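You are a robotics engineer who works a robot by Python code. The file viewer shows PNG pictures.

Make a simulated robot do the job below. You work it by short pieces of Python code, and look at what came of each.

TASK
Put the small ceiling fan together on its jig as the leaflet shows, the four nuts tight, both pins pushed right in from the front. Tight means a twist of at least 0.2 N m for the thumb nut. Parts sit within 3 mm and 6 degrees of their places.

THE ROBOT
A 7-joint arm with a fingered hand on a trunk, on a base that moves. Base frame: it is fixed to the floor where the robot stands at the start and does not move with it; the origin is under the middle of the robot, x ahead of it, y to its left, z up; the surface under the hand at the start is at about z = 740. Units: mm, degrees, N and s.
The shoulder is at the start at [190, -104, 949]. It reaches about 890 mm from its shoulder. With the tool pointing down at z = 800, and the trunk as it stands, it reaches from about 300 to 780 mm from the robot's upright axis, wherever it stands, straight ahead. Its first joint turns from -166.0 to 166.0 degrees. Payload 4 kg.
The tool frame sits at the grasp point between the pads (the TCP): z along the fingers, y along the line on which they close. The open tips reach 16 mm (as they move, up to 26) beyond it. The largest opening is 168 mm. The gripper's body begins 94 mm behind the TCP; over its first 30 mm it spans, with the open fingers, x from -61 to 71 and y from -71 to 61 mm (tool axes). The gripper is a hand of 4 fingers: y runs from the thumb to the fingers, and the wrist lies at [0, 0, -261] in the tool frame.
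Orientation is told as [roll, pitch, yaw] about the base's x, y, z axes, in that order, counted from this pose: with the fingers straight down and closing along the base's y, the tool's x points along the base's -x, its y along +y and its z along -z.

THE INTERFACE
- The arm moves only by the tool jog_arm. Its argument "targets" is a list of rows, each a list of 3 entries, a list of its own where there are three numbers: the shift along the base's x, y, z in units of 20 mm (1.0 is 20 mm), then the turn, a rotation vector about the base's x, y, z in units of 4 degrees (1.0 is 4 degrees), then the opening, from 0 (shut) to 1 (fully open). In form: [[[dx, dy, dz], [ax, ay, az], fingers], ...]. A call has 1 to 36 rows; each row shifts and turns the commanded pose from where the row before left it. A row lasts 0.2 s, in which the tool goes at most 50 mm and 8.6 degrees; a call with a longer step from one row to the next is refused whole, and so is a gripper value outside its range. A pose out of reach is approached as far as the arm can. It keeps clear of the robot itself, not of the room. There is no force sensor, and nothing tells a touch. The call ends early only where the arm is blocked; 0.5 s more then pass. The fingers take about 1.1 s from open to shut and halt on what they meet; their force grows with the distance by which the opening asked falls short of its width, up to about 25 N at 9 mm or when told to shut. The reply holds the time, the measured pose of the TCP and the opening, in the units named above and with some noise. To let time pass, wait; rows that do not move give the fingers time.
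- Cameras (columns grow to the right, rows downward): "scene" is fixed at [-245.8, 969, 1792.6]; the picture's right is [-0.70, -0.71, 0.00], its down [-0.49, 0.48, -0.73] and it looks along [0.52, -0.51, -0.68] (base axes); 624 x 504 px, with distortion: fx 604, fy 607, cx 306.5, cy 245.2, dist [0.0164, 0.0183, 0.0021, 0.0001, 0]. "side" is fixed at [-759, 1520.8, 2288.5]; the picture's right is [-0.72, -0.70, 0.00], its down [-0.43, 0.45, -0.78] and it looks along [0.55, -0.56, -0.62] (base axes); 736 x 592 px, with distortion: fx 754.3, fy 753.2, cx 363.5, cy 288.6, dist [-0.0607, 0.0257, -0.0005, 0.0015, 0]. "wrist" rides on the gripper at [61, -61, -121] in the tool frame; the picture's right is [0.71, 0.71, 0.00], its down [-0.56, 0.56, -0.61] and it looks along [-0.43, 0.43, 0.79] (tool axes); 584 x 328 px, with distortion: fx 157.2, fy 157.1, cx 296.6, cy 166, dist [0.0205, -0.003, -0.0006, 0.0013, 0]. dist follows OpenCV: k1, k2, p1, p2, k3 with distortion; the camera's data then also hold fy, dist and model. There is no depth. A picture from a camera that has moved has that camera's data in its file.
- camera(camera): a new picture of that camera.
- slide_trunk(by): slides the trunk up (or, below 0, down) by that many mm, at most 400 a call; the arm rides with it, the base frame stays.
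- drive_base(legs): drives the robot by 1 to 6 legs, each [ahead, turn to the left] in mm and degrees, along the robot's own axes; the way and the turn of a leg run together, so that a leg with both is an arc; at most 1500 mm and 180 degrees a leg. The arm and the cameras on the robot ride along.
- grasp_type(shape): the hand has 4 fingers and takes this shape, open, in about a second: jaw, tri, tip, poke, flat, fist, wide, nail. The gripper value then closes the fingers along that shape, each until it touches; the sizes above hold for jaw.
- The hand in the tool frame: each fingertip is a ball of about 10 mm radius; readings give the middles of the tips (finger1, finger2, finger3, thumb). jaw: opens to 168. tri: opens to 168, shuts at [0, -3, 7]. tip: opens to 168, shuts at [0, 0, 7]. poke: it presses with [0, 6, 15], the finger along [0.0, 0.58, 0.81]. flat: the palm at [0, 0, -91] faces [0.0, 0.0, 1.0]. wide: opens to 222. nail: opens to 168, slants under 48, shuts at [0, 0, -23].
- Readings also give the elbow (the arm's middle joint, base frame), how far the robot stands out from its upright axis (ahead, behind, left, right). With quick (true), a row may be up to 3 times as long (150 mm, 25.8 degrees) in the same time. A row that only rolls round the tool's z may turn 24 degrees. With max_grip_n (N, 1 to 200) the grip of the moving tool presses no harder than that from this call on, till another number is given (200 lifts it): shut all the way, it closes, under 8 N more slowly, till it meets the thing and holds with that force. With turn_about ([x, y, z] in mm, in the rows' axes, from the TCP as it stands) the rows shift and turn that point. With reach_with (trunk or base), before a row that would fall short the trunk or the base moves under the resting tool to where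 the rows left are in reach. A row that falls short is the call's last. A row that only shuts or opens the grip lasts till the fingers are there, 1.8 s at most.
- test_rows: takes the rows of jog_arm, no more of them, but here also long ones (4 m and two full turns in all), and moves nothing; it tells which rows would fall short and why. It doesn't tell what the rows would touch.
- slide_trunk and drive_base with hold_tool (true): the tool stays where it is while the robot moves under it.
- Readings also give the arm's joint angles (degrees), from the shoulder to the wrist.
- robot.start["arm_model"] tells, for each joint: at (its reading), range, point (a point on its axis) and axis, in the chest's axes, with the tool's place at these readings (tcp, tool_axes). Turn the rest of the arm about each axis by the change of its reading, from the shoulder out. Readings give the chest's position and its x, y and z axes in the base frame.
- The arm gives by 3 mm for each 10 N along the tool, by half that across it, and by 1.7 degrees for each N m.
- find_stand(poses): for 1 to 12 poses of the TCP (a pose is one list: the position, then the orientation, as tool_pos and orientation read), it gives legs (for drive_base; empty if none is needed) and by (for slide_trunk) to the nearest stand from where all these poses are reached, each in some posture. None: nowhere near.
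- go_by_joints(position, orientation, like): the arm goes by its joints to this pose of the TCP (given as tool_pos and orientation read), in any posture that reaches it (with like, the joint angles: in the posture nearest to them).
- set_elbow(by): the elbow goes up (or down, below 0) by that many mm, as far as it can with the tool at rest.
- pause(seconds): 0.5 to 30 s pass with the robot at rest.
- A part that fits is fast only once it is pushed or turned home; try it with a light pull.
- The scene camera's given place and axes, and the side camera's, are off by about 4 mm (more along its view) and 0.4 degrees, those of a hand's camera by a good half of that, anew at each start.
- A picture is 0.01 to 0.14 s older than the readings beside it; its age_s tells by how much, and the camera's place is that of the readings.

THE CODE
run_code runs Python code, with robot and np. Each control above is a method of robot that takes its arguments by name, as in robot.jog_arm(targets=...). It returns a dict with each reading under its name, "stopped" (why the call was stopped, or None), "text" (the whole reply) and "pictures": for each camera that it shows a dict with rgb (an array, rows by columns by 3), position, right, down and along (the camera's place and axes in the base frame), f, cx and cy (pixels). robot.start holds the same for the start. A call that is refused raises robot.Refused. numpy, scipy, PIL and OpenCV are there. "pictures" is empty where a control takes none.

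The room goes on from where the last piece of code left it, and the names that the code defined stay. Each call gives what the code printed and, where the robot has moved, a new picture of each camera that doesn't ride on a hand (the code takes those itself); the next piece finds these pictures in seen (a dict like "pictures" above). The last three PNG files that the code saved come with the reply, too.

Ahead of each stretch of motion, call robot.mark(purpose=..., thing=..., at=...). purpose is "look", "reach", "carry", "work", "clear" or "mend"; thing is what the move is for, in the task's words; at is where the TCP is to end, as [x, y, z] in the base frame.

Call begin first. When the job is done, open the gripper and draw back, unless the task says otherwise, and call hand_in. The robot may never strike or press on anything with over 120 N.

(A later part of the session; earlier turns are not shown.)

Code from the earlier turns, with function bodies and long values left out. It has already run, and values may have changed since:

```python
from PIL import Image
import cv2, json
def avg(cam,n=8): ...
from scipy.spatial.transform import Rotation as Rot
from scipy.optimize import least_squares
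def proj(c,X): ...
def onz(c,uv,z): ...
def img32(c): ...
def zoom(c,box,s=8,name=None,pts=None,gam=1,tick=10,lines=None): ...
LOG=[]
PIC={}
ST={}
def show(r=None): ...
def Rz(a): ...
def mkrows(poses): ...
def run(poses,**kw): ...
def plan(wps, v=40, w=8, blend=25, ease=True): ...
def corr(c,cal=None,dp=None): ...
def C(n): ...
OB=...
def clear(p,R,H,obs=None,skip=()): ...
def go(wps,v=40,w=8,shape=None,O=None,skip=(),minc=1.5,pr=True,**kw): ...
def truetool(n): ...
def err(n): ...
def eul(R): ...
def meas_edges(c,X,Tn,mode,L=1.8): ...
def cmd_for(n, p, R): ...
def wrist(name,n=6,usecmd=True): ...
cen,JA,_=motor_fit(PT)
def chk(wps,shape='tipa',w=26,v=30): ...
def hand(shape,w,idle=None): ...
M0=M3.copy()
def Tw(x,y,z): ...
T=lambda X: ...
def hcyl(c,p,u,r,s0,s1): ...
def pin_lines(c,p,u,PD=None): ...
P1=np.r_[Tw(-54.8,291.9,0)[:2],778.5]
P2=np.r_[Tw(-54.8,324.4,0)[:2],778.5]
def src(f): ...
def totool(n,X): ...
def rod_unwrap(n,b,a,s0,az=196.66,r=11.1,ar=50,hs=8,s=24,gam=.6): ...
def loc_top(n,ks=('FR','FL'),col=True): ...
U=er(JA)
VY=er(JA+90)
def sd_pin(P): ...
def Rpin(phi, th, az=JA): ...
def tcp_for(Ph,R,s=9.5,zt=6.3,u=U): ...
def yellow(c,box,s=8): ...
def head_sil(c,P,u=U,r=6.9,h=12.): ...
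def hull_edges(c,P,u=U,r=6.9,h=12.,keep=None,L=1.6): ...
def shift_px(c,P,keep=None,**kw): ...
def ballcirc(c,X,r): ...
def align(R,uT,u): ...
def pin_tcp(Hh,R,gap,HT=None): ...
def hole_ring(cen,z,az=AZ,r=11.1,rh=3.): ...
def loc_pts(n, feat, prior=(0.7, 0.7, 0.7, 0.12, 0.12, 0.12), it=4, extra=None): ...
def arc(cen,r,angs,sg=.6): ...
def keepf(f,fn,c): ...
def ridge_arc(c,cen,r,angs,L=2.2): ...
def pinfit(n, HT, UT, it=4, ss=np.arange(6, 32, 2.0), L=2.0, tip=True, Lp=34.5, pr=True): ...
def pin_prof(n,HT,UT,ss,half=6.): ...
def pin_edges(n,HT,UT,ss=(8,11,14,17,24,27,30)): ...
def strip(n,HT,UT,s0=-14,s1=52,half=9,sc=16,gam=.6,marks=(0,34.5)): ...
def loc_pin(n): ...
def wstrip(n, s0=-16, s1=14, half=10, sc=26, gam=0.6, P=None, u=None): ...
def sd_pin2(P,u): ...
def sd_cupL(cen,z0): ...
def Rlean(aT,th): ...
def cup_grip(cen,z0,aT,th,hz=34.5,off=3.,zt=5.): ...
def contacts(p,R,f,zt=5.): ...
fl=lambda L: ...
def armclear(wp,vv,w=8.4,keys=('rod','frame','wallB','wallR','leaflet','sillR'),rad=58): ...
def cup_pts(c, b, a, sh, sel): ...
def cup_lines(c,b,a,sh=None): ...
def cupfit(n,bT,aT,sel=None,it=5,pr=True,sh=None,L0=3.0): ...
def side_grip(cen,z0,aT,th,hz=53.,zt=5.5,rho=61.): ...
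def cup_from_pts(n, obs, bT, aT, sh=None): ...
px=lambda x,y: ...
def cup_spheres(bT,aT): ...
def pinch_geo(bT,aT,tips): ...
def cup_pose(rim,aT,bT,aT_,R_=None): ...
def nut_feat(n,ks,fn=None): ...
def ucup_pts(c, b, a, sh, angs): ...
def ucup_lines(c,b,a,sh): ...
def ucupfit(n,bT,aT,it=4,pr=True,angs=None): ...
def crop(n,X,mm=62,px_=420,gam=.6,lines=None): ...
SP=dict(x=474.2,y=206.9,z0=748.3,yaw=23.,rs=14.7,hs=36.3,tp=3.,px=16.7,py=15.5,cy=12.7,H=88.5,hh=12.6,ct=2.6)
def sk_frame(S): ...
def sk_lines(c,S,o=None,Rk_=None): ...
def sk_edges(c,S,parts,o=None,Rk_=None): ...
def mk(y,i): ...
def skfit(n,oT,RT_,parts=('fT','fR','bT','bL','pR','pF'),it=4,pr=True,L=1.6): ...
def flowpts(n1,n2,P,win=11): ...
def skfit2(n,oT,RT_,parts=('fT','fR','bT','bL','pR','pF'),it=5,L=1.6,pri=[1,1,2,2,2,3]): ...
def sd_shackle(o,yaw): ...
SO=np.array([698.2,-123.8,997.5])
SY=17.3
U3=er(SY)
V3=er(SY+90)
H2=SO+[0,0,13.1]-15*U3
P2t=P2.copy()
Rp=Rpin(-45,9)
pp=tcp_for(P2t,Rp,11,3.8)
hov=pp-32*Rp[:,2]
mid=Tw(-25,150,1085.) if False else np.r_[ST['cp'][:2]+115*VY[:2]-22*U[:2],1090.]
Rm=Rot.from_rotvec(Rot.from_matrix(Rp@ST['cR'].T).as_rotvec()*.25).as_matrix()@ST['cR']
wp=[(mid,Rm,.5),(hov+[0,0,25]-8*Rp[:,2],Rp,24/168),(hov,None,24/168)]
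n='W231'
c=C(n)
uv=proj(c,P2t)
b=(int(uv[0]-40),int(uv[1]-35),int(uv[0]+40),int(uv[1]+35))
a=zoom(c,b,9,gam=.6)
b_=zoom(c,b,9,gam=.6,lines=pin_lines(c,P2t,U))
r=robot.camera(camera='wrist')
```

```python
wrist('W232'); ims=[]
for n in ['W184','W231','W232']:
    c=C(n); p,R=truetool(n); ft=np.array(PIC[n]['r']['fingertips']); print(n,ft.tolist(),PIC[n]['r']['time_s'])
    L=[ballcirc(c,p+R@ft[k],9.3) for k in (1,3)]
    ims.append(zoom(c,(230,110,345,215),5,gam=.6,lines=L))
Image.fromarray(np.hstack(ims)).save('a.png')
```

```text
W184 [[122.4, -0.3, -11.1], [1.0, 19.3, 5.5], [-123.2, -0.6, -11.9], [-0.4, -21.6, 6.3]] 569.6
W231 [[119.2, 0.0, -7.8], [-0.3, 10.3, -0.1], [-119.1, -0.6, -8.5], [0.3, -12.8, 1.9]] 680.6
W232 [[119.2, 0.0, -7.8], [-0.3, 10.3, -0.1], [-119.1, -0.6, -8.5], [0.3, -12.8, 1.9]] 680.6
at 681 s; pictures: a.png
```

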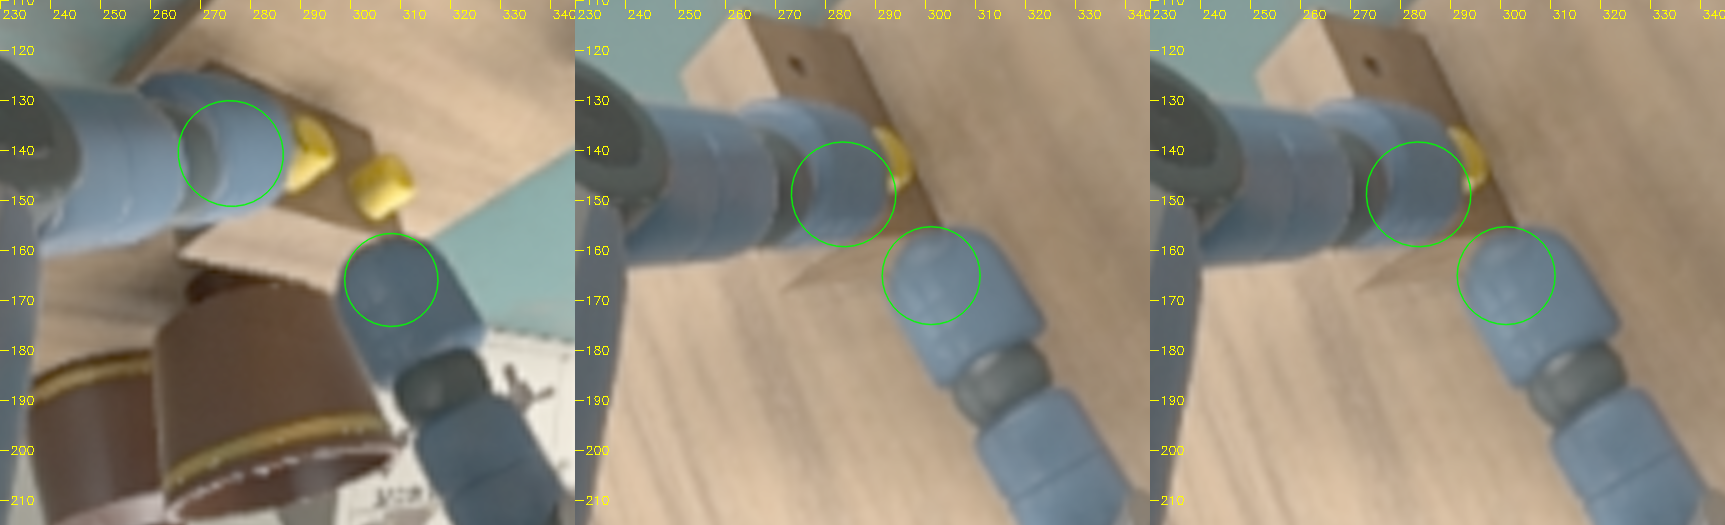

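```python
def headfit(views,P0,it=4):
    x=np.zeros(3)
    for i in range(it):
        M=[]
        for n,keep in views:
            c=C(n); X,q,nn=hull_edges(c,P0+x,keep=keep,L=1.6 if i<2 else 1.2); cen=proj(c,P0+x-6*U); sg=np.sign(((proj(c,X)-cen)*nn).sum(1)); M.append((c,X-x,q,nn,sg))
        s=least_squares(lambda y:np.concatenate([(((proj(c,X+y[:3])-q)*nn).sum(1)+sg*y[3])/.25 for c,X,q,nn,sg in M]+[y/np.array([2,2,2,.3])]),np.r_[x,0],loss='soft_l1'); x=s.x[:3]
    print('d(U,V,z)',round(x@U,2),round(x@VY,2),round(x[2],2),'grow',round(s.x[3],2),'res',round(np.median(np.abs(s.fun))*.25,2)); return P0+x
k231=lambda u:(u[:,0]>292.8)|((u[:,1]<136.5)&(u[:,0]>290.5))
print(shift_px(C('W231'),P2t,keep=k231),shift_px(C('W184'),P2t))
Pa=headfit([('W231',k231),('W184',None)],P2t)
ims=[]
for n in ['W231','W184','W188']:
    c=C(n); uv=proj(c,Pa-6*U); print(uv); b=(int(uv[0]-20),int(uv[1]-25),int(uv[0]+20),int(uv[1]+20)); ims.append(zoom(c,b,13,gam=.6,lines=hcyl(c,Pa,U,6.9,-12,0)+[ring_ for ring_ in hcyl(c,Pa+(P1-P2),U,2.9,0,.01)[:1]]))
Image.fromarray(np.hstack(ims)).save('a.png'); print(Pa)
```

```text
(array([-0.81,  1.39,  0.17]), 15, np.float64(0.08)) (array([-0.16,  0.14, -0.31]), 38, np.float64(0.19))
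d(U,V,z) 1.22 1.38 -0.76 grow -0.25 res 0.18
[289.86 143.71]
[306.19 147.02]
[280.   154.85]
[554.34 175.07 776.24]
at 681 s; pictures: a.png
```

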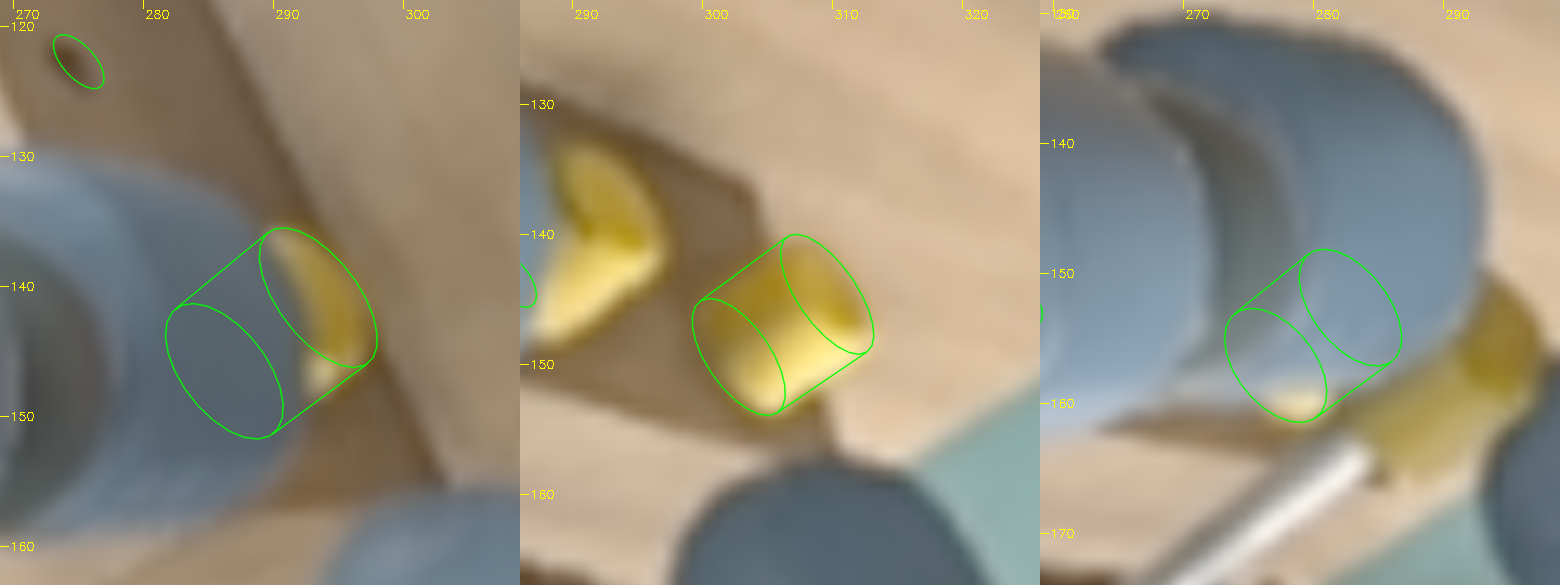

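```python
P2t=P2t+np.array(.8*U+1.2*VY+[0,0,-.4])
pp=tcp_for(P2t,Rp,11,3.8)
cp_,cR_=cmd_for('W231',pp-14*Rp[:,2],Rp)
print(cp_-ST['cp'],eul(cR_@ST['cR'].T))
p0=ST['cp'].copy()
r=run([(p0+f*(cp_-p0),Rp,29/168) for f in (.15,.45,.8,1.)],max_grip_n=12); show(r)
wrist('W233'); n='W233'; c=C(n); print('err',err(n))
uv=proj(c,P2t); print(uv)
b=(int(uv[0]-40),int(uv[1]-35),int(uv[0]+40),int(uv[1]+35))
a=zoom(c,b,9,gam=.6); b_=zoom(c,b,9,gam=.6,lines=pin_lines(c,P2t,U))
Image.fromarray(np.hstack([a,b_])).save('a.png')
```

```text
[  7.8  -10.05 -12.05] [-0.05  0.24  0.05]
t 681.9 pos [536.5, 182.5, 789.2] ori [-45.4, -6.7, 23.0] w 30.0 stop None
   q [-5.9, -84.9, 50.0, 115.6, 33.5, 51.5, -39.0] tips [[123.9, 0.5, -12.8], [-0.3, 23.2, 6.1], [-124.5, 0.6, -12.3], [0.0, -24.7, 7.4]] trunk [-569.0, 21.0]
   cmd [538.29 182.54 789.96] [-45.35  -6.35  23.05] meas-cmd [-1.79 -0.04 -0.76]
err [-0.86 -0.06 -0.62]
[287.01 153.84]
at 682 s; pictures: scene, side, a.png
```

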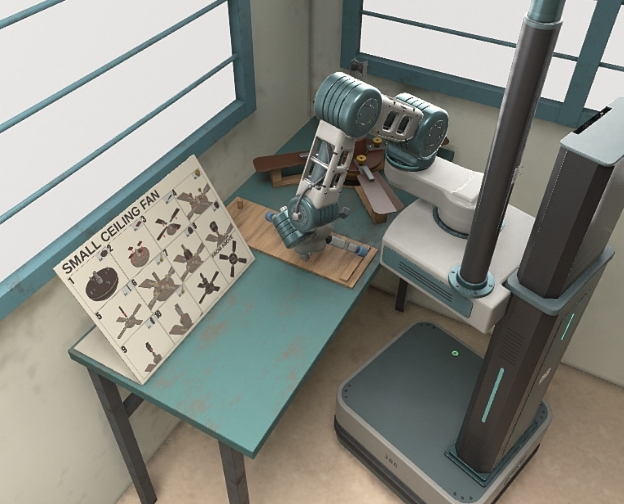

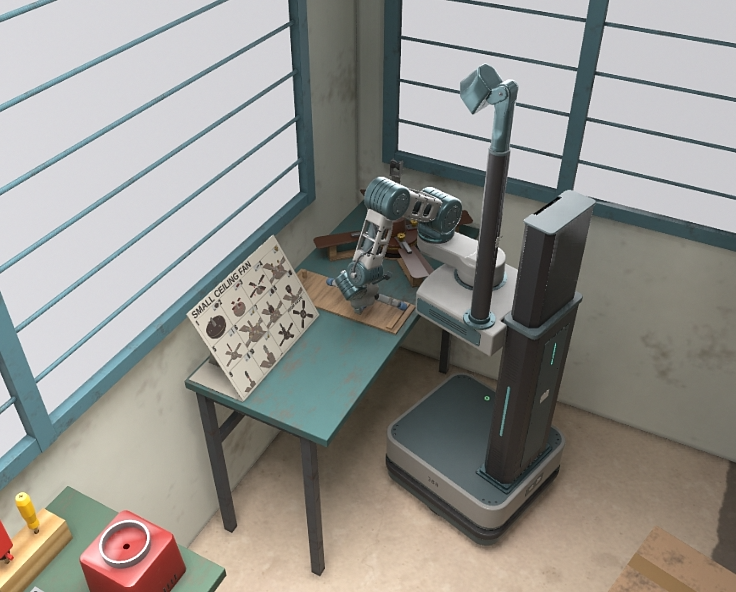

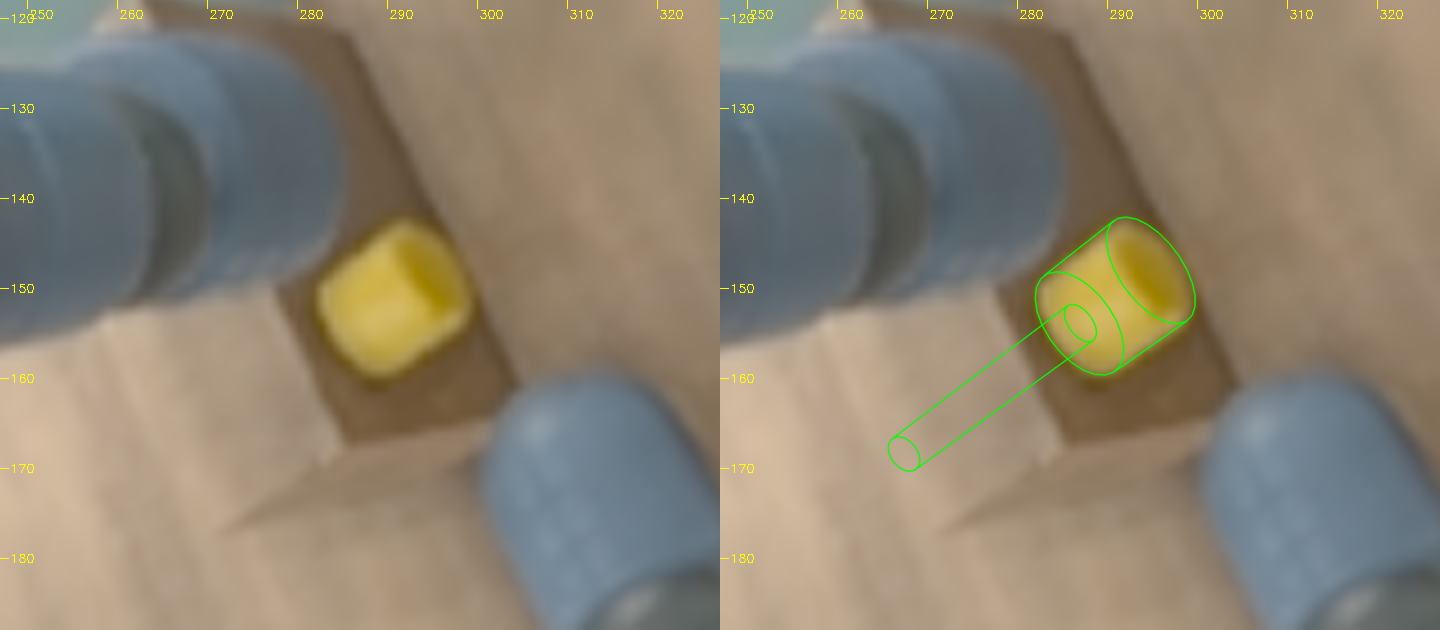

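```python
print(shift_px(C('W233'),P2t))
Pa=headfit([('W233',None),('W231',k231),('W184',None)],P2t)
pp=tcp_for(Pa,Rp,10.5,3.8); print(Pa,pp)
H=hand('tip',29); X=H[:,:3]@Rp.T+pp; d=OB['tray'](X)-H[:,3]; i=np.argsort(d)[:4]; print([(H[k].round(0).tolist(),round(float(d[k]),1)) for k in i])
Rq=Rpin(-42,9); X=H[:,:3]@Rq.T+tcp_for(Pa,Rq,10.5,3.8); d=OB['tray'](X)-H[:,3]; print(d.min())
o={}
for s in np.linspace(0,38.5,20):
    for v_,k in clear(pp-s*U,Rp,hand('tipc',8),skip=('pin2',))[:3]: o[k]=min(o.get(k,99),float(v_))
print(o)
```

```text
(array([ 0.16,  0.23, -0.32]), 40, np.float64(0.1))
d(U,V,z) 0.31 0.16 -0.4 grow -0.29 res 0.15
[554.24 175.01 776.2 ] [542.85 174.38 778.85]
[([0.0, 24.0, 7.0, 9.0], 0.9), ([0.0, 27.0, 1.0, 10.0], 1.2), ([0.0, 31.0, -4.0, 10.0], 2.7), ([0.0, 34.0, -10.0, 10.0], 4.2)]
1.6878371866039963
{'block': -0.7, 'rail': 1.3, 'tray': 8.3, 'table': 13.0}
at 682 s; pictures: none, as the robot has not moved
```

```python
P2t=Pa.copy()
Rg=Rpin(-43,9); pg=tcp_for(P2t,Rg,10.5,3.8)
cp_,cR_=cmd_for('W233',pg,Rg); print(cp_-ST['cp'],eul(cR_@Rg.T))
robot.mark(purpose='reach',thing='second pin',at=pg.tolist())
ps=plan([(cp_,cR_,29/168)],v=5,ease=False)
r=run(ps+[(cp_,cR_,22/168),(cp_,cR_,0.0)],max_grip_n=12); show(r)
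wrist('W234'); n='W234'; c=C(n); print('err',err(n))
uv=proj(c,P2t); print(uv)
b=(int(uv[0]-40),int(uv[1]-35),int(uv[0]+40),int(uv[1]+35))
p,R=truetool(n); ft=np.array(r['fingertips'])
a=zoom(c,b,9,gam=.6); b_=zoom(c,b,9,gam=.6,lines=pin_lines(c,P2t,U)+[ballcirc(c,p+R@ft[k],9.3) for k in (1,3)])
Image.fromarray(np.hstack([a,b_])).save('a.png'); print(totool(n,P2t),R.T@U, totool(n,P2t-10.5*U))
```

```text
[  5.44  -8.19 -10.4 ] [-0.03  0.27  0.09]
t 685.0 pos [542.1, 174.3, 779.4] ori [-43.5, -6.8, 22.9] w 10.0 stop None
   q [-3.6, -85.7, 50.1, 117.1, 31.7, 47.9, -37.9] tips [[111.5, -0.1, -2.1], [1.3, 13.2, 6.5], [-111.8, -0.3, -2.4], [0.3, -13.0, 6.1]] trunk [-569.0, 21.0]
   cmd [543.73 174.34 779.56] [-43.28  -6.31  22.91] meas-cmd [-1.63 -0.04 -0.16]
err [-0.96  0.35 -0.41]
[286.21 160.98]
[-10.27  -0.14   5.9 ] [-0.99  0.    0.16] [ 0.1  -0.16  4.23]
at 685 s; pictures: scene, side, a.png
```

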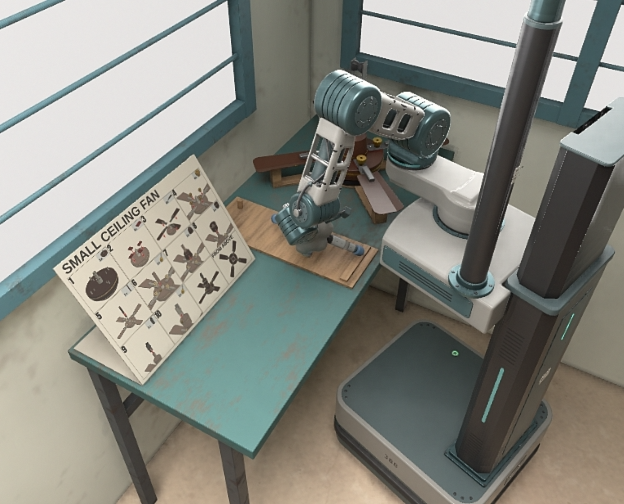

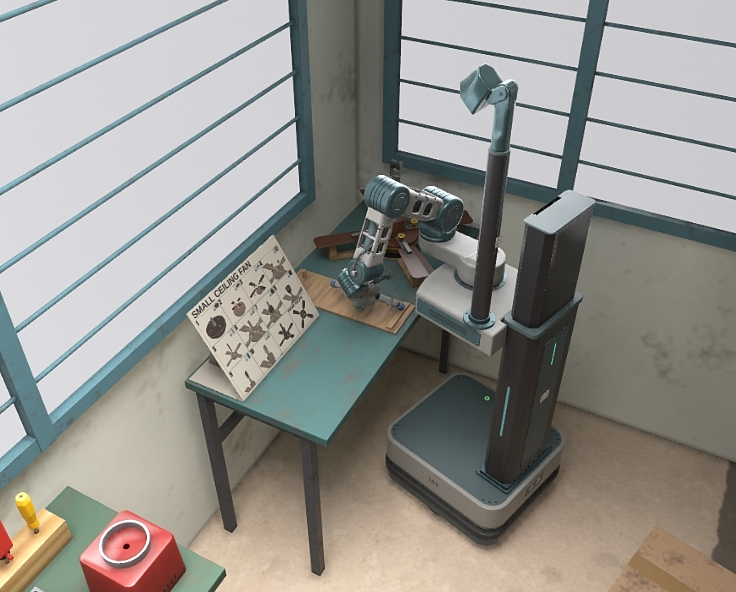

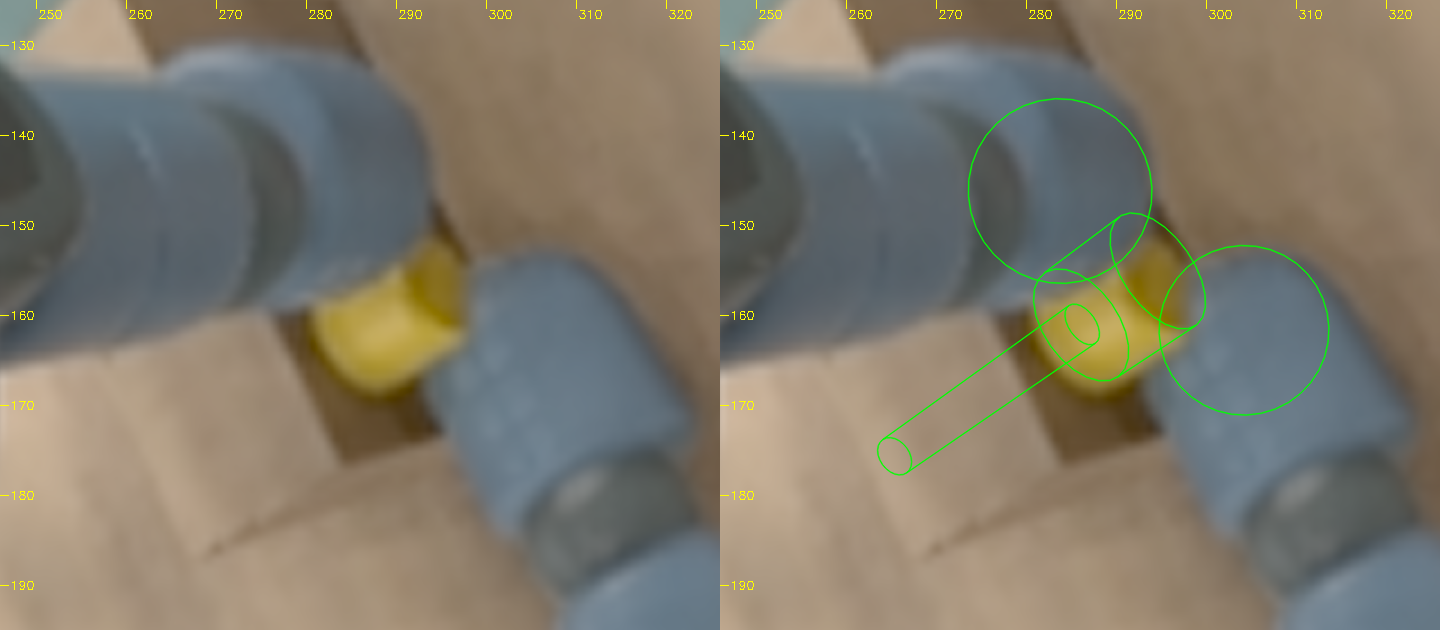

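```python
wrist('W235'); ims=[]
for n in ['W234','W235','W187']:
    c=C(n); ims.append(zoom(c,(262,135,322,190),9,gam=.6))
Image.fromarray(np.hstack(ims)).save('a.png')
k=lambda u:(u[:,1]>160)&(u[:,0]<292)
for n in ['W234','W235']: print(shift_px(C(n),P2t,keep=k,L=2.2))
print(flowpts('W234','W235',[[284,177],[288,168],[272,135],[303,153],[268,186]]))
c=C('W235'); 
for X in [Tw(-54.8,338.5,789.),Tw(-30,338.5,789.)]: print(proj(c,X),proj(C('W233'),X))
```

```text
(array([-0.32,  1.41, -0.38]), 10, np.float64(0.06))
(array([-0.32,  1.39, -0.36]), 10, np.float64(0.06))
[[ 0.03 -0.1 ]
 [ 0.01  0.08]
 [ 0.13  0.03]
 [-0.12 -0.08]
 [-0.    0.07]]
[284.37 174.41] [285.01 165.56]
[267.76 185.01] [269.54 176.2 ]
at 685 s; pictures: a.png
```

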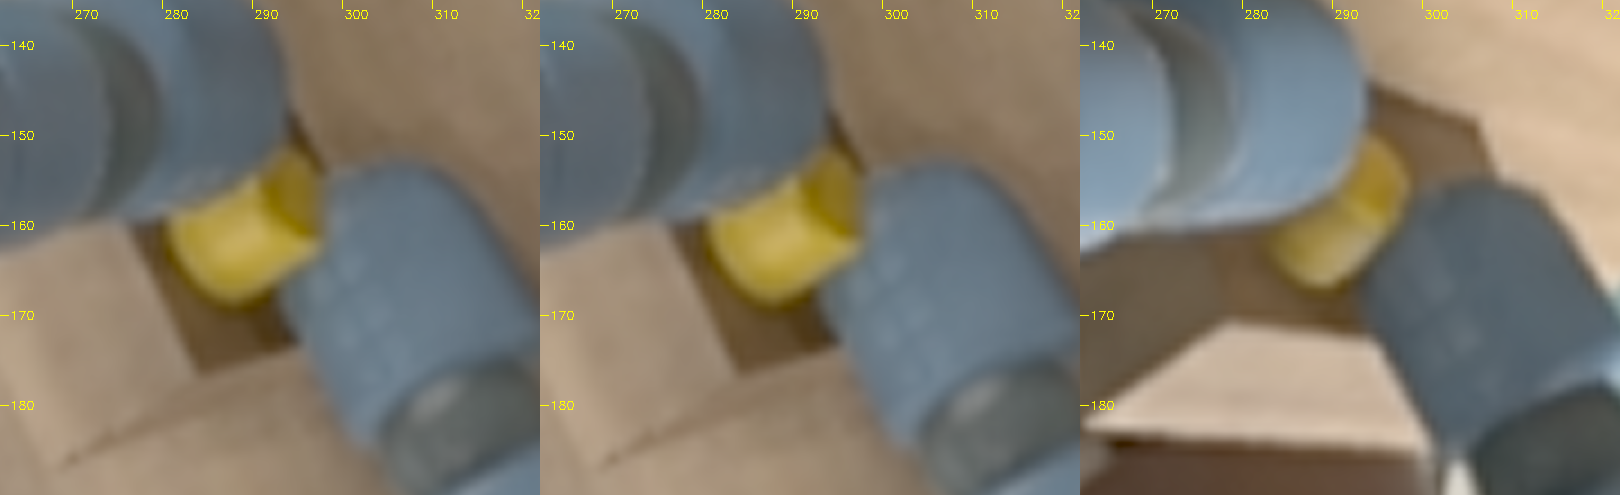

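```python
OB.pop('pin2',None)
robot.mark(purpose='carry',thing='second pin',at=tcp_for(H2,Rpin(-68,9,SY),10.5,3.0,U3).tolist())
p0=ST['cp'].copy(); R0c=ST['cR'].copy(); piv=p0+3.2*R0c[:,2]
def pullpose(s,roll):
    Q=Rot.from_rotvec(np.radians(roll)*U).as_matrix(); return (piv+Q@(p0-piv)-s*U,Q@R0c,0.0)
r=run([pullpose(2,-1.5),pullpose(6,-4),pullpose(12,-6),pullpose(18,-7),pullpose(23,-7),pullpose(25,-7)],max_grip_n=12); show(r)
wrist('W236'); ims=[]
for n in ['W235','W236']:
    c=C(n); ims.append(zoom(c,(250,135,322,195),10,gam=.6))
Image.fromarray(np.hstack(ims)).save('a.png'); print(err('W236'))
```

```text
t 686.6 pos [518.7, 167.6, 778.5] ori [-50.3, -5.8, 23.7] w 10.0 stop None
   q [-8.5, -85.9, 54.5, 115.5, 31.8, 53.5, -34.8] tips [[97.3, 0.4, 5.3], [1.3, 13.2, 6.5], [-96.8, 0.6, 4.4], [0.3, -13.0, 6.1]] trunk [-569.0, 21.0]
   cmd [519.71 167.43 779.28] [-50.27  -5.5   23.63] meas-cmd [-1.01  0.17 -0.78]
[-0.78  0.56 -0.59]
at 687 s; pictures: scene, side, a.png
```

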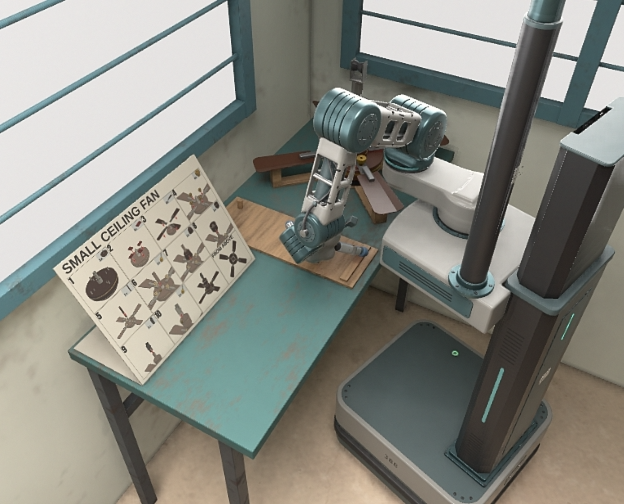

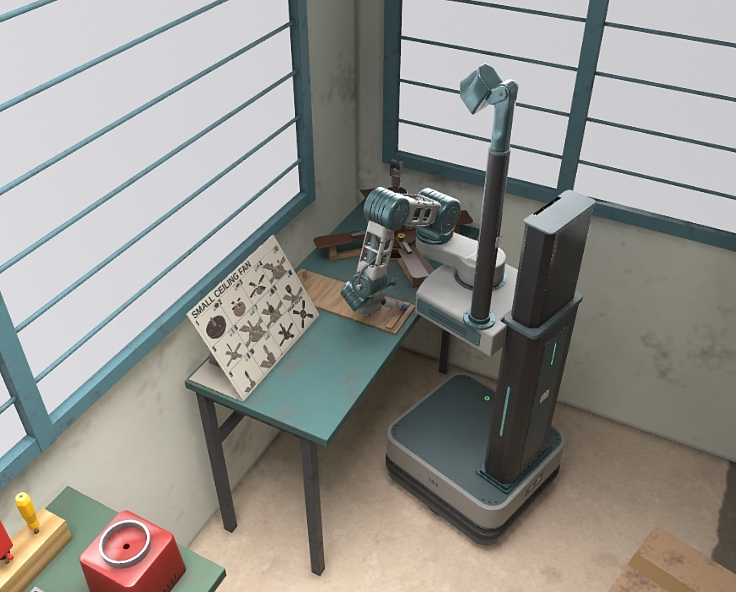

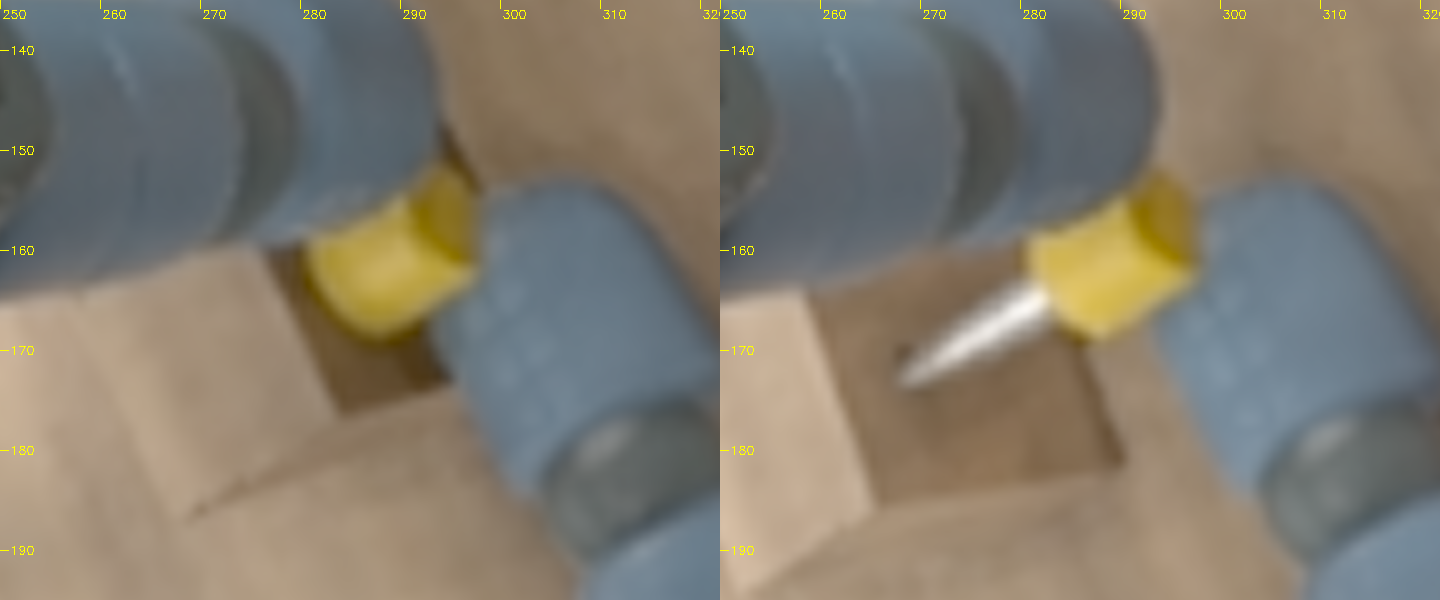

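```python
n='W236'; c=C(n); p,R=truetool(n)
print('block hole in tool',totool(n,P2t),'U in tool',R.T@U)
def inhand(n,HT0,UT0,s_sh=(4,20),keep=None,yhead=0.1,it=4,tipw=None,sgy=.3,sga=.012):
    c=C(n); p,R=truetool(n); x=np.zeros(5)
    e1=np.array([0,1.,0]); e2=np.cross(UT0,e1); e2/=np.linalg.norm(e2)
    def pose(x):
        u=UT0+x[3]*e1+x[4]*e2; u/=np.linalg.norm(u); return HT0+x[:3],u
    for i in range(it):
        HT,UT=pose(x); P=p+R@HT; u=R@UT
        X,q,nn=hull_edges(c,P,u=u,keep=keep,L=1.6 if i<2 else 1.2); cen=proj(c,P-6*u); sg=np.sign(((proj(c,X)-cen)*nn).sum(1))
        d=c['position']-P; d=d-(d@u)*u; d/=np.linalg.norm(d); e=np.cross(u,d)
        ss=np.arange(s_sh[0],s_sh[1],1.5); Xs=np.vstack([P+ss[:,None]*u+k*2.5*e for k in(1,-1)]); qs,ns=meas_edges(c,Xs,np.tile(u,(len(Xs),1)),['grad']*len(Xs),1.2)
        sgs=np.sign(((proj(c,Xs)-proj(c,np.vstack([P+ss[:,None]*u]*2)))*ns).sum(1))
        def f(y):
            H_,U_=pose(y[:5]); P_=p+R@H_; u_=R@U_
            mv=lambda X:X+(P_-P)+((X-P)@u)[:,None]*(u_-u)
            return np.r_[(((proj(c,mv(X))-q)*nn).sum(1)+sg*y[5])/.2,(((proj(c,mv(Xs))-qs)*ns).sum(1)+sgs*y[6])/.35,((H_-10.5*U_)[1]-yhead)/sgy,y[3]/sga,y[4]/.1,(y[5]+.3)/.1,y[6]/.5,y[0]/1.]
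        s=least_squares(f,np.r_[x,-.3,0],loss='soft_l1'); x=s.x[:5]
    HT,UT=pose(x); print(n,'HT',HT.round(2),'UT',UT.round(3),'grow',s.x[5:].round(2),'tip',(HT+34.5*UT).round(2)); return HT,UT
kh=lambda u:((u[:,1]>159.5)&(u[:,0]<281.8)&(u[:,1]<162.5))|((u[:,1]>165.5)&(u[:,0]>285)&(u[:,0]<293))|((u[:,0]>293.5)&(u[:,1]<157)&(u[:,0]<297.5))
HT2,UT2=inhand(n,np.array([-10.3,0.,4.6]),R.T@U,keep=kh)
a=zoom(c,(250,135,322,195),12,gam=.6,lines=pin_lines(c,p+R@HT2,R@UT2)+hcyl(c,P2t,U,2.9,0,.01)[:1])
Image.fromarray(a).save('a.png'); Image.fromarray(strip(n,HT2,UT2,s1=40,sc=20)).save('b.png')
```

```text
block hole in tool [-34.73  -0.33   9.78] U in tool [-0.99 -0.    0.16]
W236 HT [-11.09   0.19   4.65] UT [-0.97  0.    0.24] grow [-0.42 -0.86] tip [-44.61   0.34  12.8 ]
at 687 s; pictures: a.png, b.png
```

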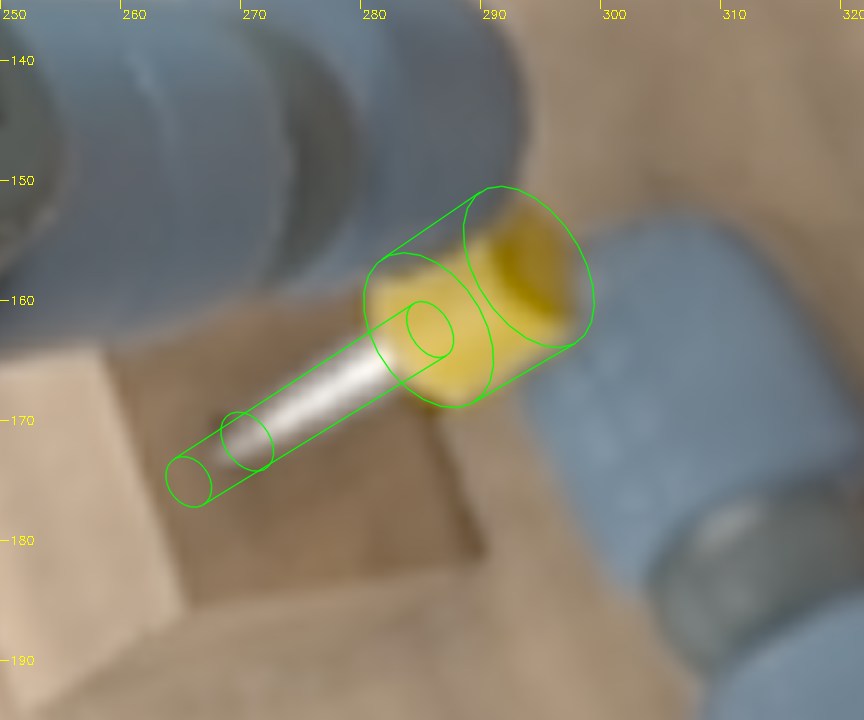

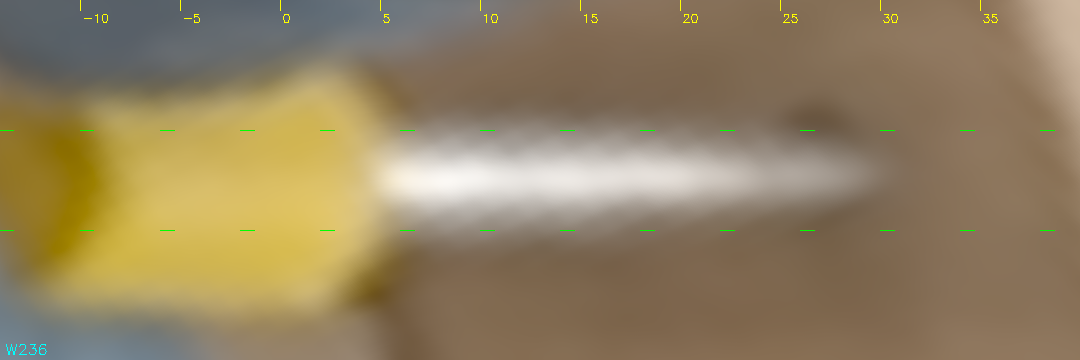

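```python
UT2a=np.array([-np.cos(np.radians(12)),0,np.sin(np.radians(12))]); HT2a=np.array([-10.8,.1,4.6])
ST['tobj']=np.array([np.r_[HT2a+s*UT2a,2.5] for s in np.arange(0,43,3)]+[np.r_[HT2a-6*UT2a,7]])
Ri2=align(Rpin(-68,9,SY),UT2a,U3)
def tcp2(gap,R=None,HT=None,Hh=None,L=34.5):
    R=Ri2 if R is None else R; return (H2 if Hh is None else Hh)-(L+gap)*U3-R@(HT2a if HT is None else HT)
so=tcp2(8); app=so+42*V3
p0=ST['cp'].copy(); out=p0-19*U
Rm=Rot.from_rotvec(Rot.from_matrix(Ri2@ST['cR'].T).as_rotvec()*.15).as_matrix()@ST['cR']
wp=[(out,None,0.0),(out+[0,0,45]-3*U-6*VY,Rm,0.0),(app+30*V3+[0,0,-6],Ri2,0.0),(app,None,0.0)]
vv=[8,25,38,18]
print(T(app),chk(wp[:1],'tipc',8,vv[:1])); 
P=plan(wp,v=np.array(vv)/4,w=2); o={}
for p_,R_,g_ in P[14:]:
    for v_,k in clear(p_,R_,hand('tipc',8),skip=('table',))[:3]: o[k]=min(o.get(k,999),float(v_))
print(o)
print(armclear(wp,vv,keys=('shackle','rod','frame','wallB','leaflet','bladeFL','bladeFR')))
ps=plan(wp,v=vv); print(len(ps)); print(robot.test_rows(targets=mkrows(ps+[(so,Ri2,0.),(tcp2(-34.5-3),Ri2,0.)]))['text'][:400])
```

```text
[ -70.9   41.5 1011.5] [('block', -14.9), ('rail', 3.5), ('tray', 7.9)]
{'block': 14.6, 'rail': 35.4, 'tray': 37.6, 'bladeFL': 37.3, 'post1': 67.3, 'cupU': 41.3, 'nFL': 121.0, 'rod': 30.8, 'shackle': 27.3}
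({'shackle': 165.8, 'rod': 177.9, 'frame': 313.6, 'wallB': 338.6, 'leaflet': 162.5, 'bladeFL': 124.2, 'bladeFR': 265.5}, array([  34., -112.,   20.,  145.,   75.,   50.,  -84.]))
16
every row is in reach
fingertips at the last pose, as now bent (base frame): [[591.0, -179.0, 1001.0], [675.0, -129.0, 997.0], [761.0, -86.0, 1017.0], [678.0, -138.0, 1021.0]]
at 687 s; pictures: scene, side
```

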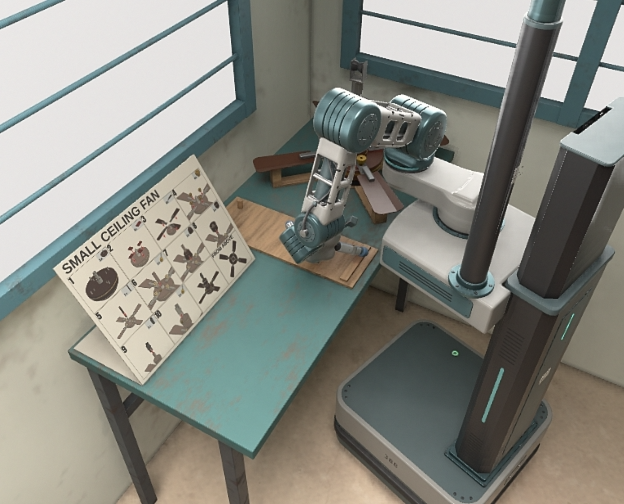

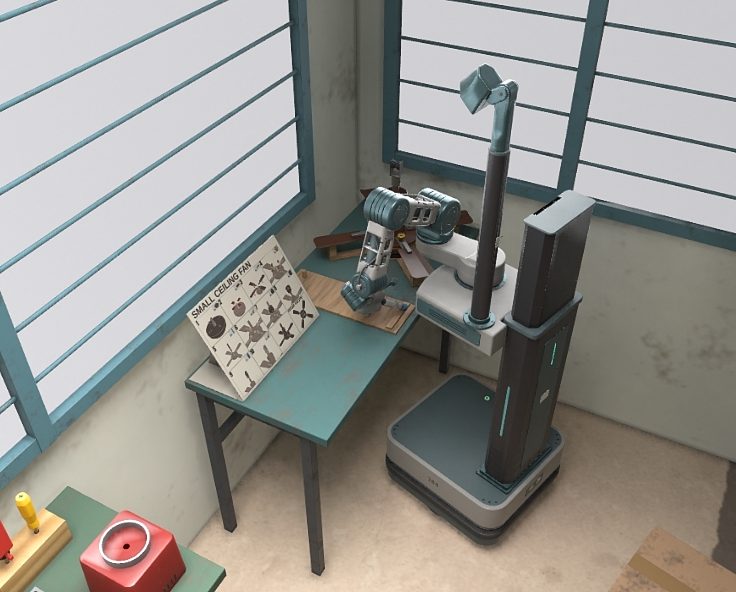

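```python
t_=ST['tobj']; ST['tobj']=None; print(chk(wp[:1],'tipc',8,vv[:1])); ST['tobj']=t_
p0=ST['cp'].copy(); Rc0=ST['cR'].copy()
pre=[(p0-s*U,Rc0,0.0) for s in (3,9,15,19)]
sv=(ST['cp'].copy(),ST['cR'].copy()); ST['cp']=pre[-1][0].copy()
rest=plan(wp[1:],v=vv[1:]); ST['cp']=sv[0]
r=run(pre+rest,max_grip_n=12); show(r)
wrist('W237'); n='W237'; c=C(n); print(err(n))
zoom(c,(0,0,584,328),2,'b.png',gam=.6,tick=50);
p,R=truetool(n)
a=zoom(c,(210,110,322,200),7,gam=.6); b=zoom(c,(210,110,322,200),7,gam=.6,lines=pin_lines(c,p+R@HT2,R@UT2)+sk_lines(c,SP,SO,Rz(SY)))
Image.fromarray(np.hstack([a,b])).save('a.png')
```

```text
[('rail', 3.5), ('block', 3.9), ('tray', 7.9)]
t 690.7 pos [617.8, -103.4, 1011.2] ori [-68.4, -4.8, 28.7] w 2.4 stop None
   q [36.8, -114.7, 20.9, 142.8, 75.9, 49.5, -85.1] tips [[119.2, 0.3, -9.6], [0.4, 9.1, 6.7], [-120.0, 0.3, -8.9], [0.4, -10.8, 6.6]] trunk [-569.0, 21.0]
   cmd [ 619.2  -102.27 1011.54] [-68.44  -4.47  28.45] meas-cmd [-1.4  -1.13 -0.34]
[-1.21 -0.06 -0.52]
at 691 s; pictures: scene, side, b.png, a.png
```

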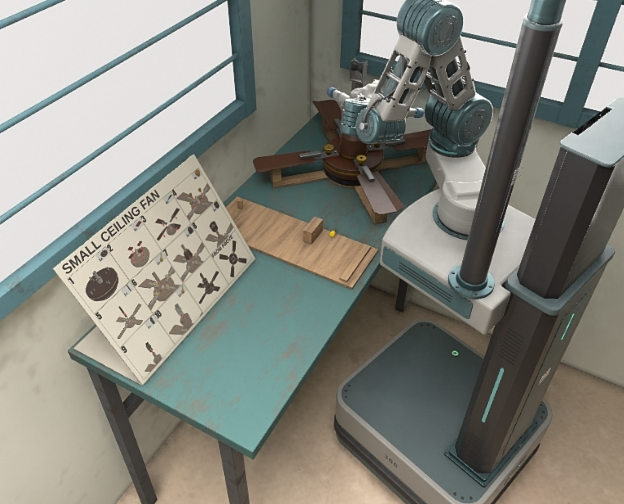

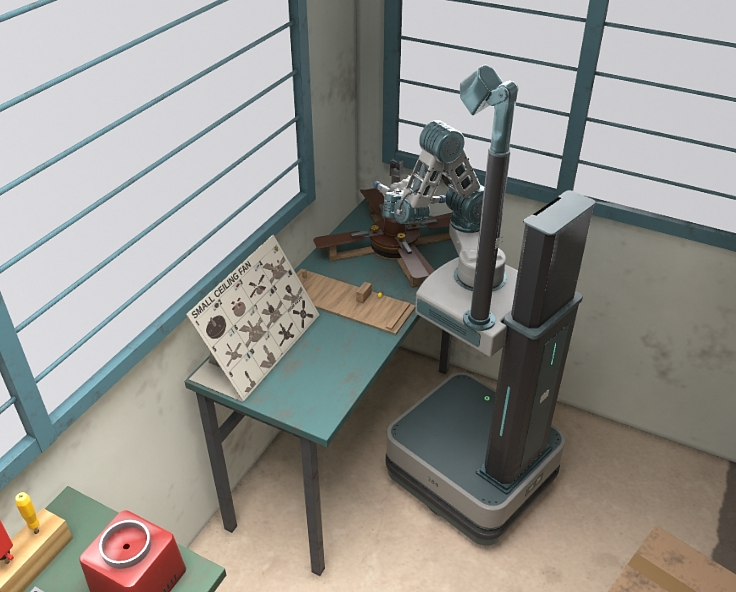

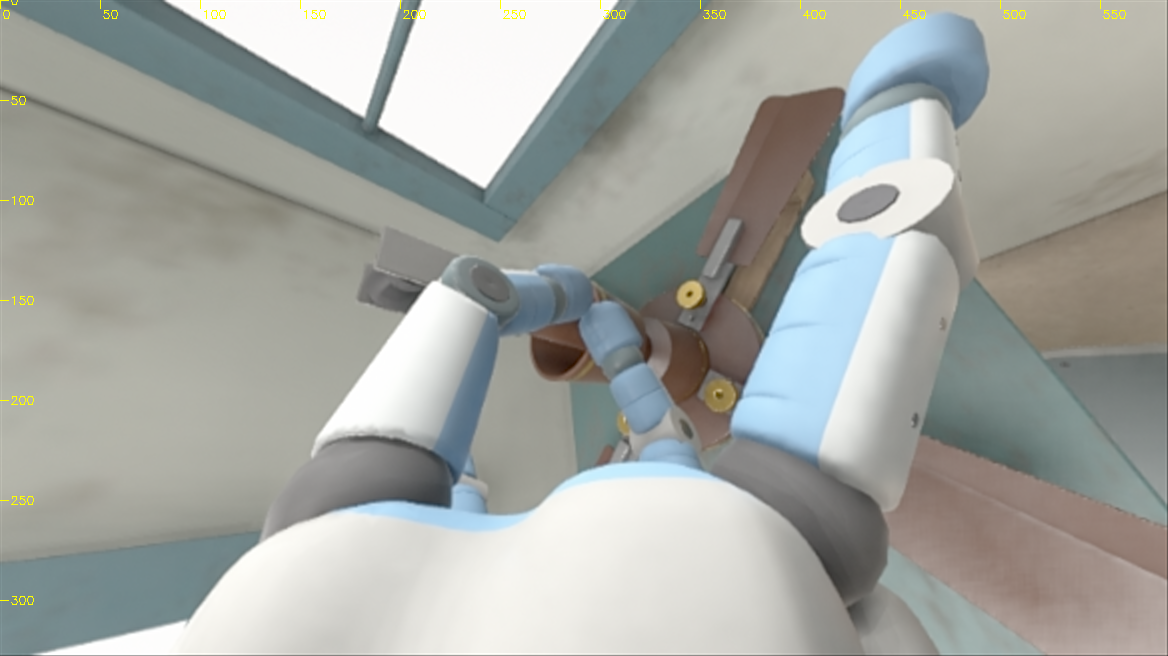

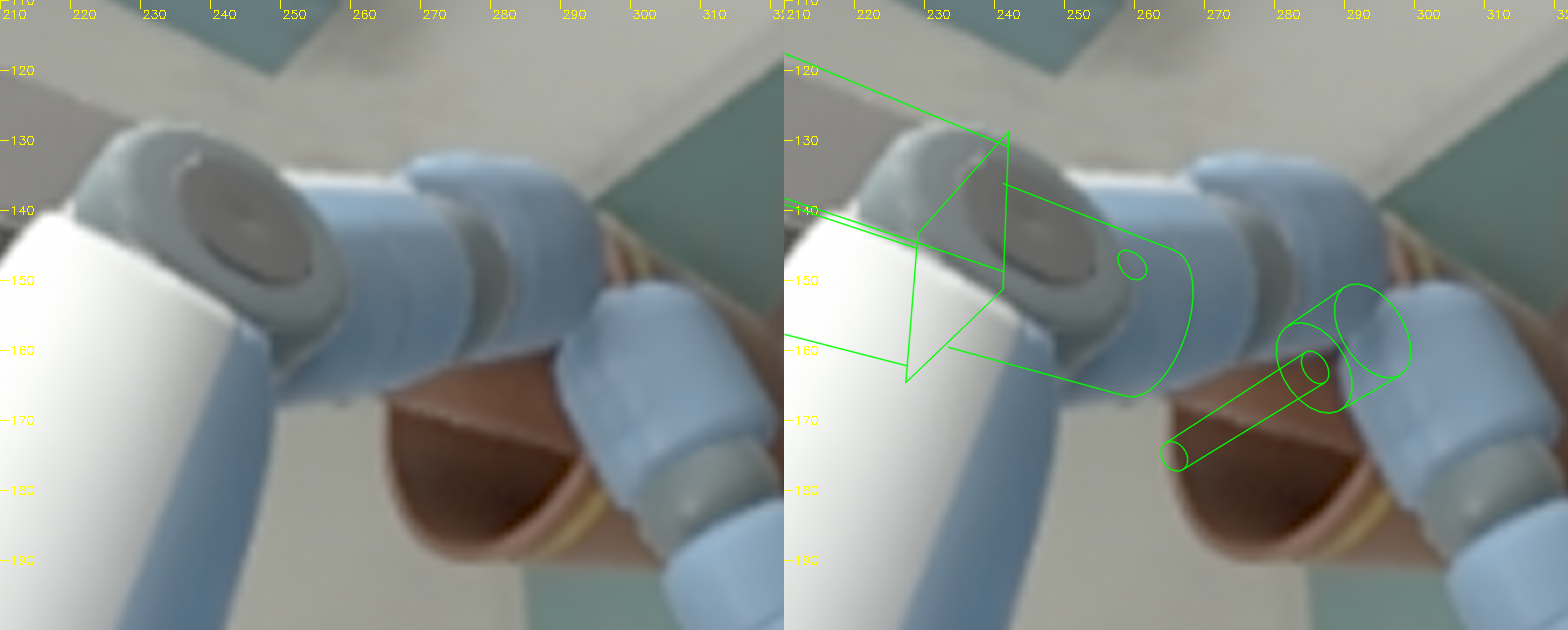

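```python
PIC['S238']=avg('scene',24); PIC['D238']=avg('side',24)
X=Tw(-80,320,765.)
a=crop('S238',X,mm=75,px_=750,gam=.8); b=crop('D238',X,mm=75,px_=750,gam=.8)
Image.fromarray(np.hstack([a,b])).save('a.png')
for n in ['S238','D238']:
    c=corr(PIC[n]); uv=proj(c,X); im=img32(c); x0,y0=int(uv[0])-15,int(uv[1])-15; sub=im[y0:y0+30,x0:x0+30]; y=(sub[...,0]+sub[...,1])/2-sub[...,2]; y=np.maximum(y-np.median(y)-25,0)
    yy,xx=np.mgrid[:30,:30]; u=np.array([x0+(y*xx).sum()/y.sum(),y0+(y*yy).sum()/y.sum()]); print(n,u,[T(onz(c,u,z)).round(1) for z in (755.2,765.,776.)])
```

```text
S238 [331.85 233.49] [array([-84. , 282.6, 755.2]), array([-88.8, 292.4, 765. ]), array([-94.2, 303.4, 776. ])]
D238 [379.29 294.53] [array([-84.5, 281.8, 755.2]), array([-89.9, 292.8, 765. ]), array([-96., 305., 776.])]
at 691 s; pictures: a.png
```

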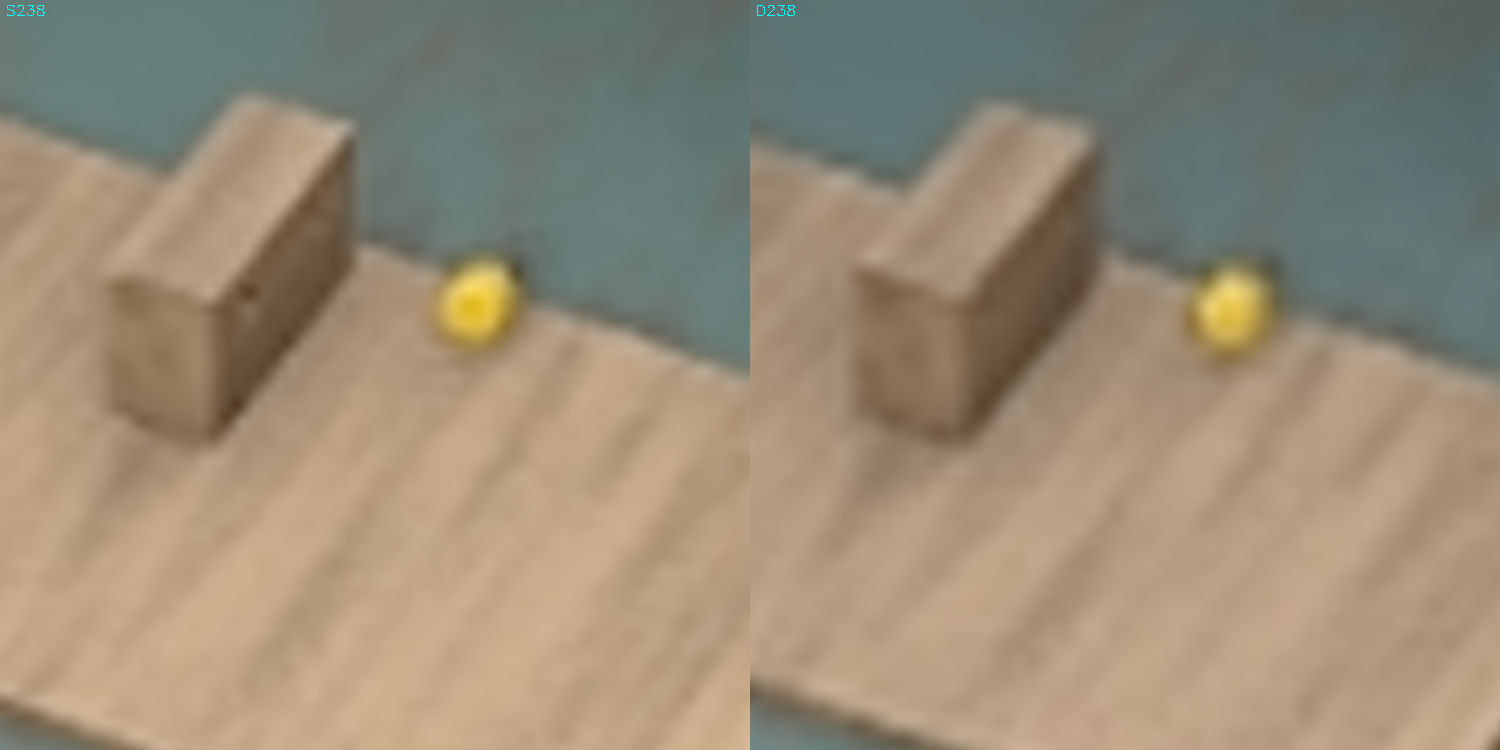

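```python
PIC['S238']=avg('scene',48); PIC['D238']=avg('side',32)
def ortho(n,cx,cy,z,hw=60,s=7,im=None):
    c=corr(PIC[n]) if n[0]!='W' else C(n); a=np.arange(-hw,hw,1/s); A,B=np.meshgrid(a,a)
    X=M0+np.stack([cx-B,cy-A,0*A],-1)@Rz(JA).T+[0,0,z]; uv=proj(c,X).astype(np.float32)
    return cv2.remap(img32(c) if im is None else im,uv[...,0],uv[...,1],cv2.INTER_CUBIC)
out=[]
for n,m in (('S238','S229'),('D238','D228')):
    a=ortho(n,-84,270,752.); b=ortho(m,-84,270,752.); g=np.median(a,axis=(0,1))/np.median(b,axis=(0,1)); d=a-b*g
    im=np.clip(128+3*d,0,255).astype(np.uint8).copy()
    for k in range(-50,51,10):
        cv2.putText(im,str(270-k),(int((k+60)*7)-10,12),0,.4,(0,0,0),1); cv2.putText(im,str(-84-k),(2,int((k+60)*7)+4),0,.4,(0,0,0),1)
    out.append(im)
Image.fromarray(np.hstack(out)).save('a.png')
```

```text
at 691 s; pictures: a.png
```

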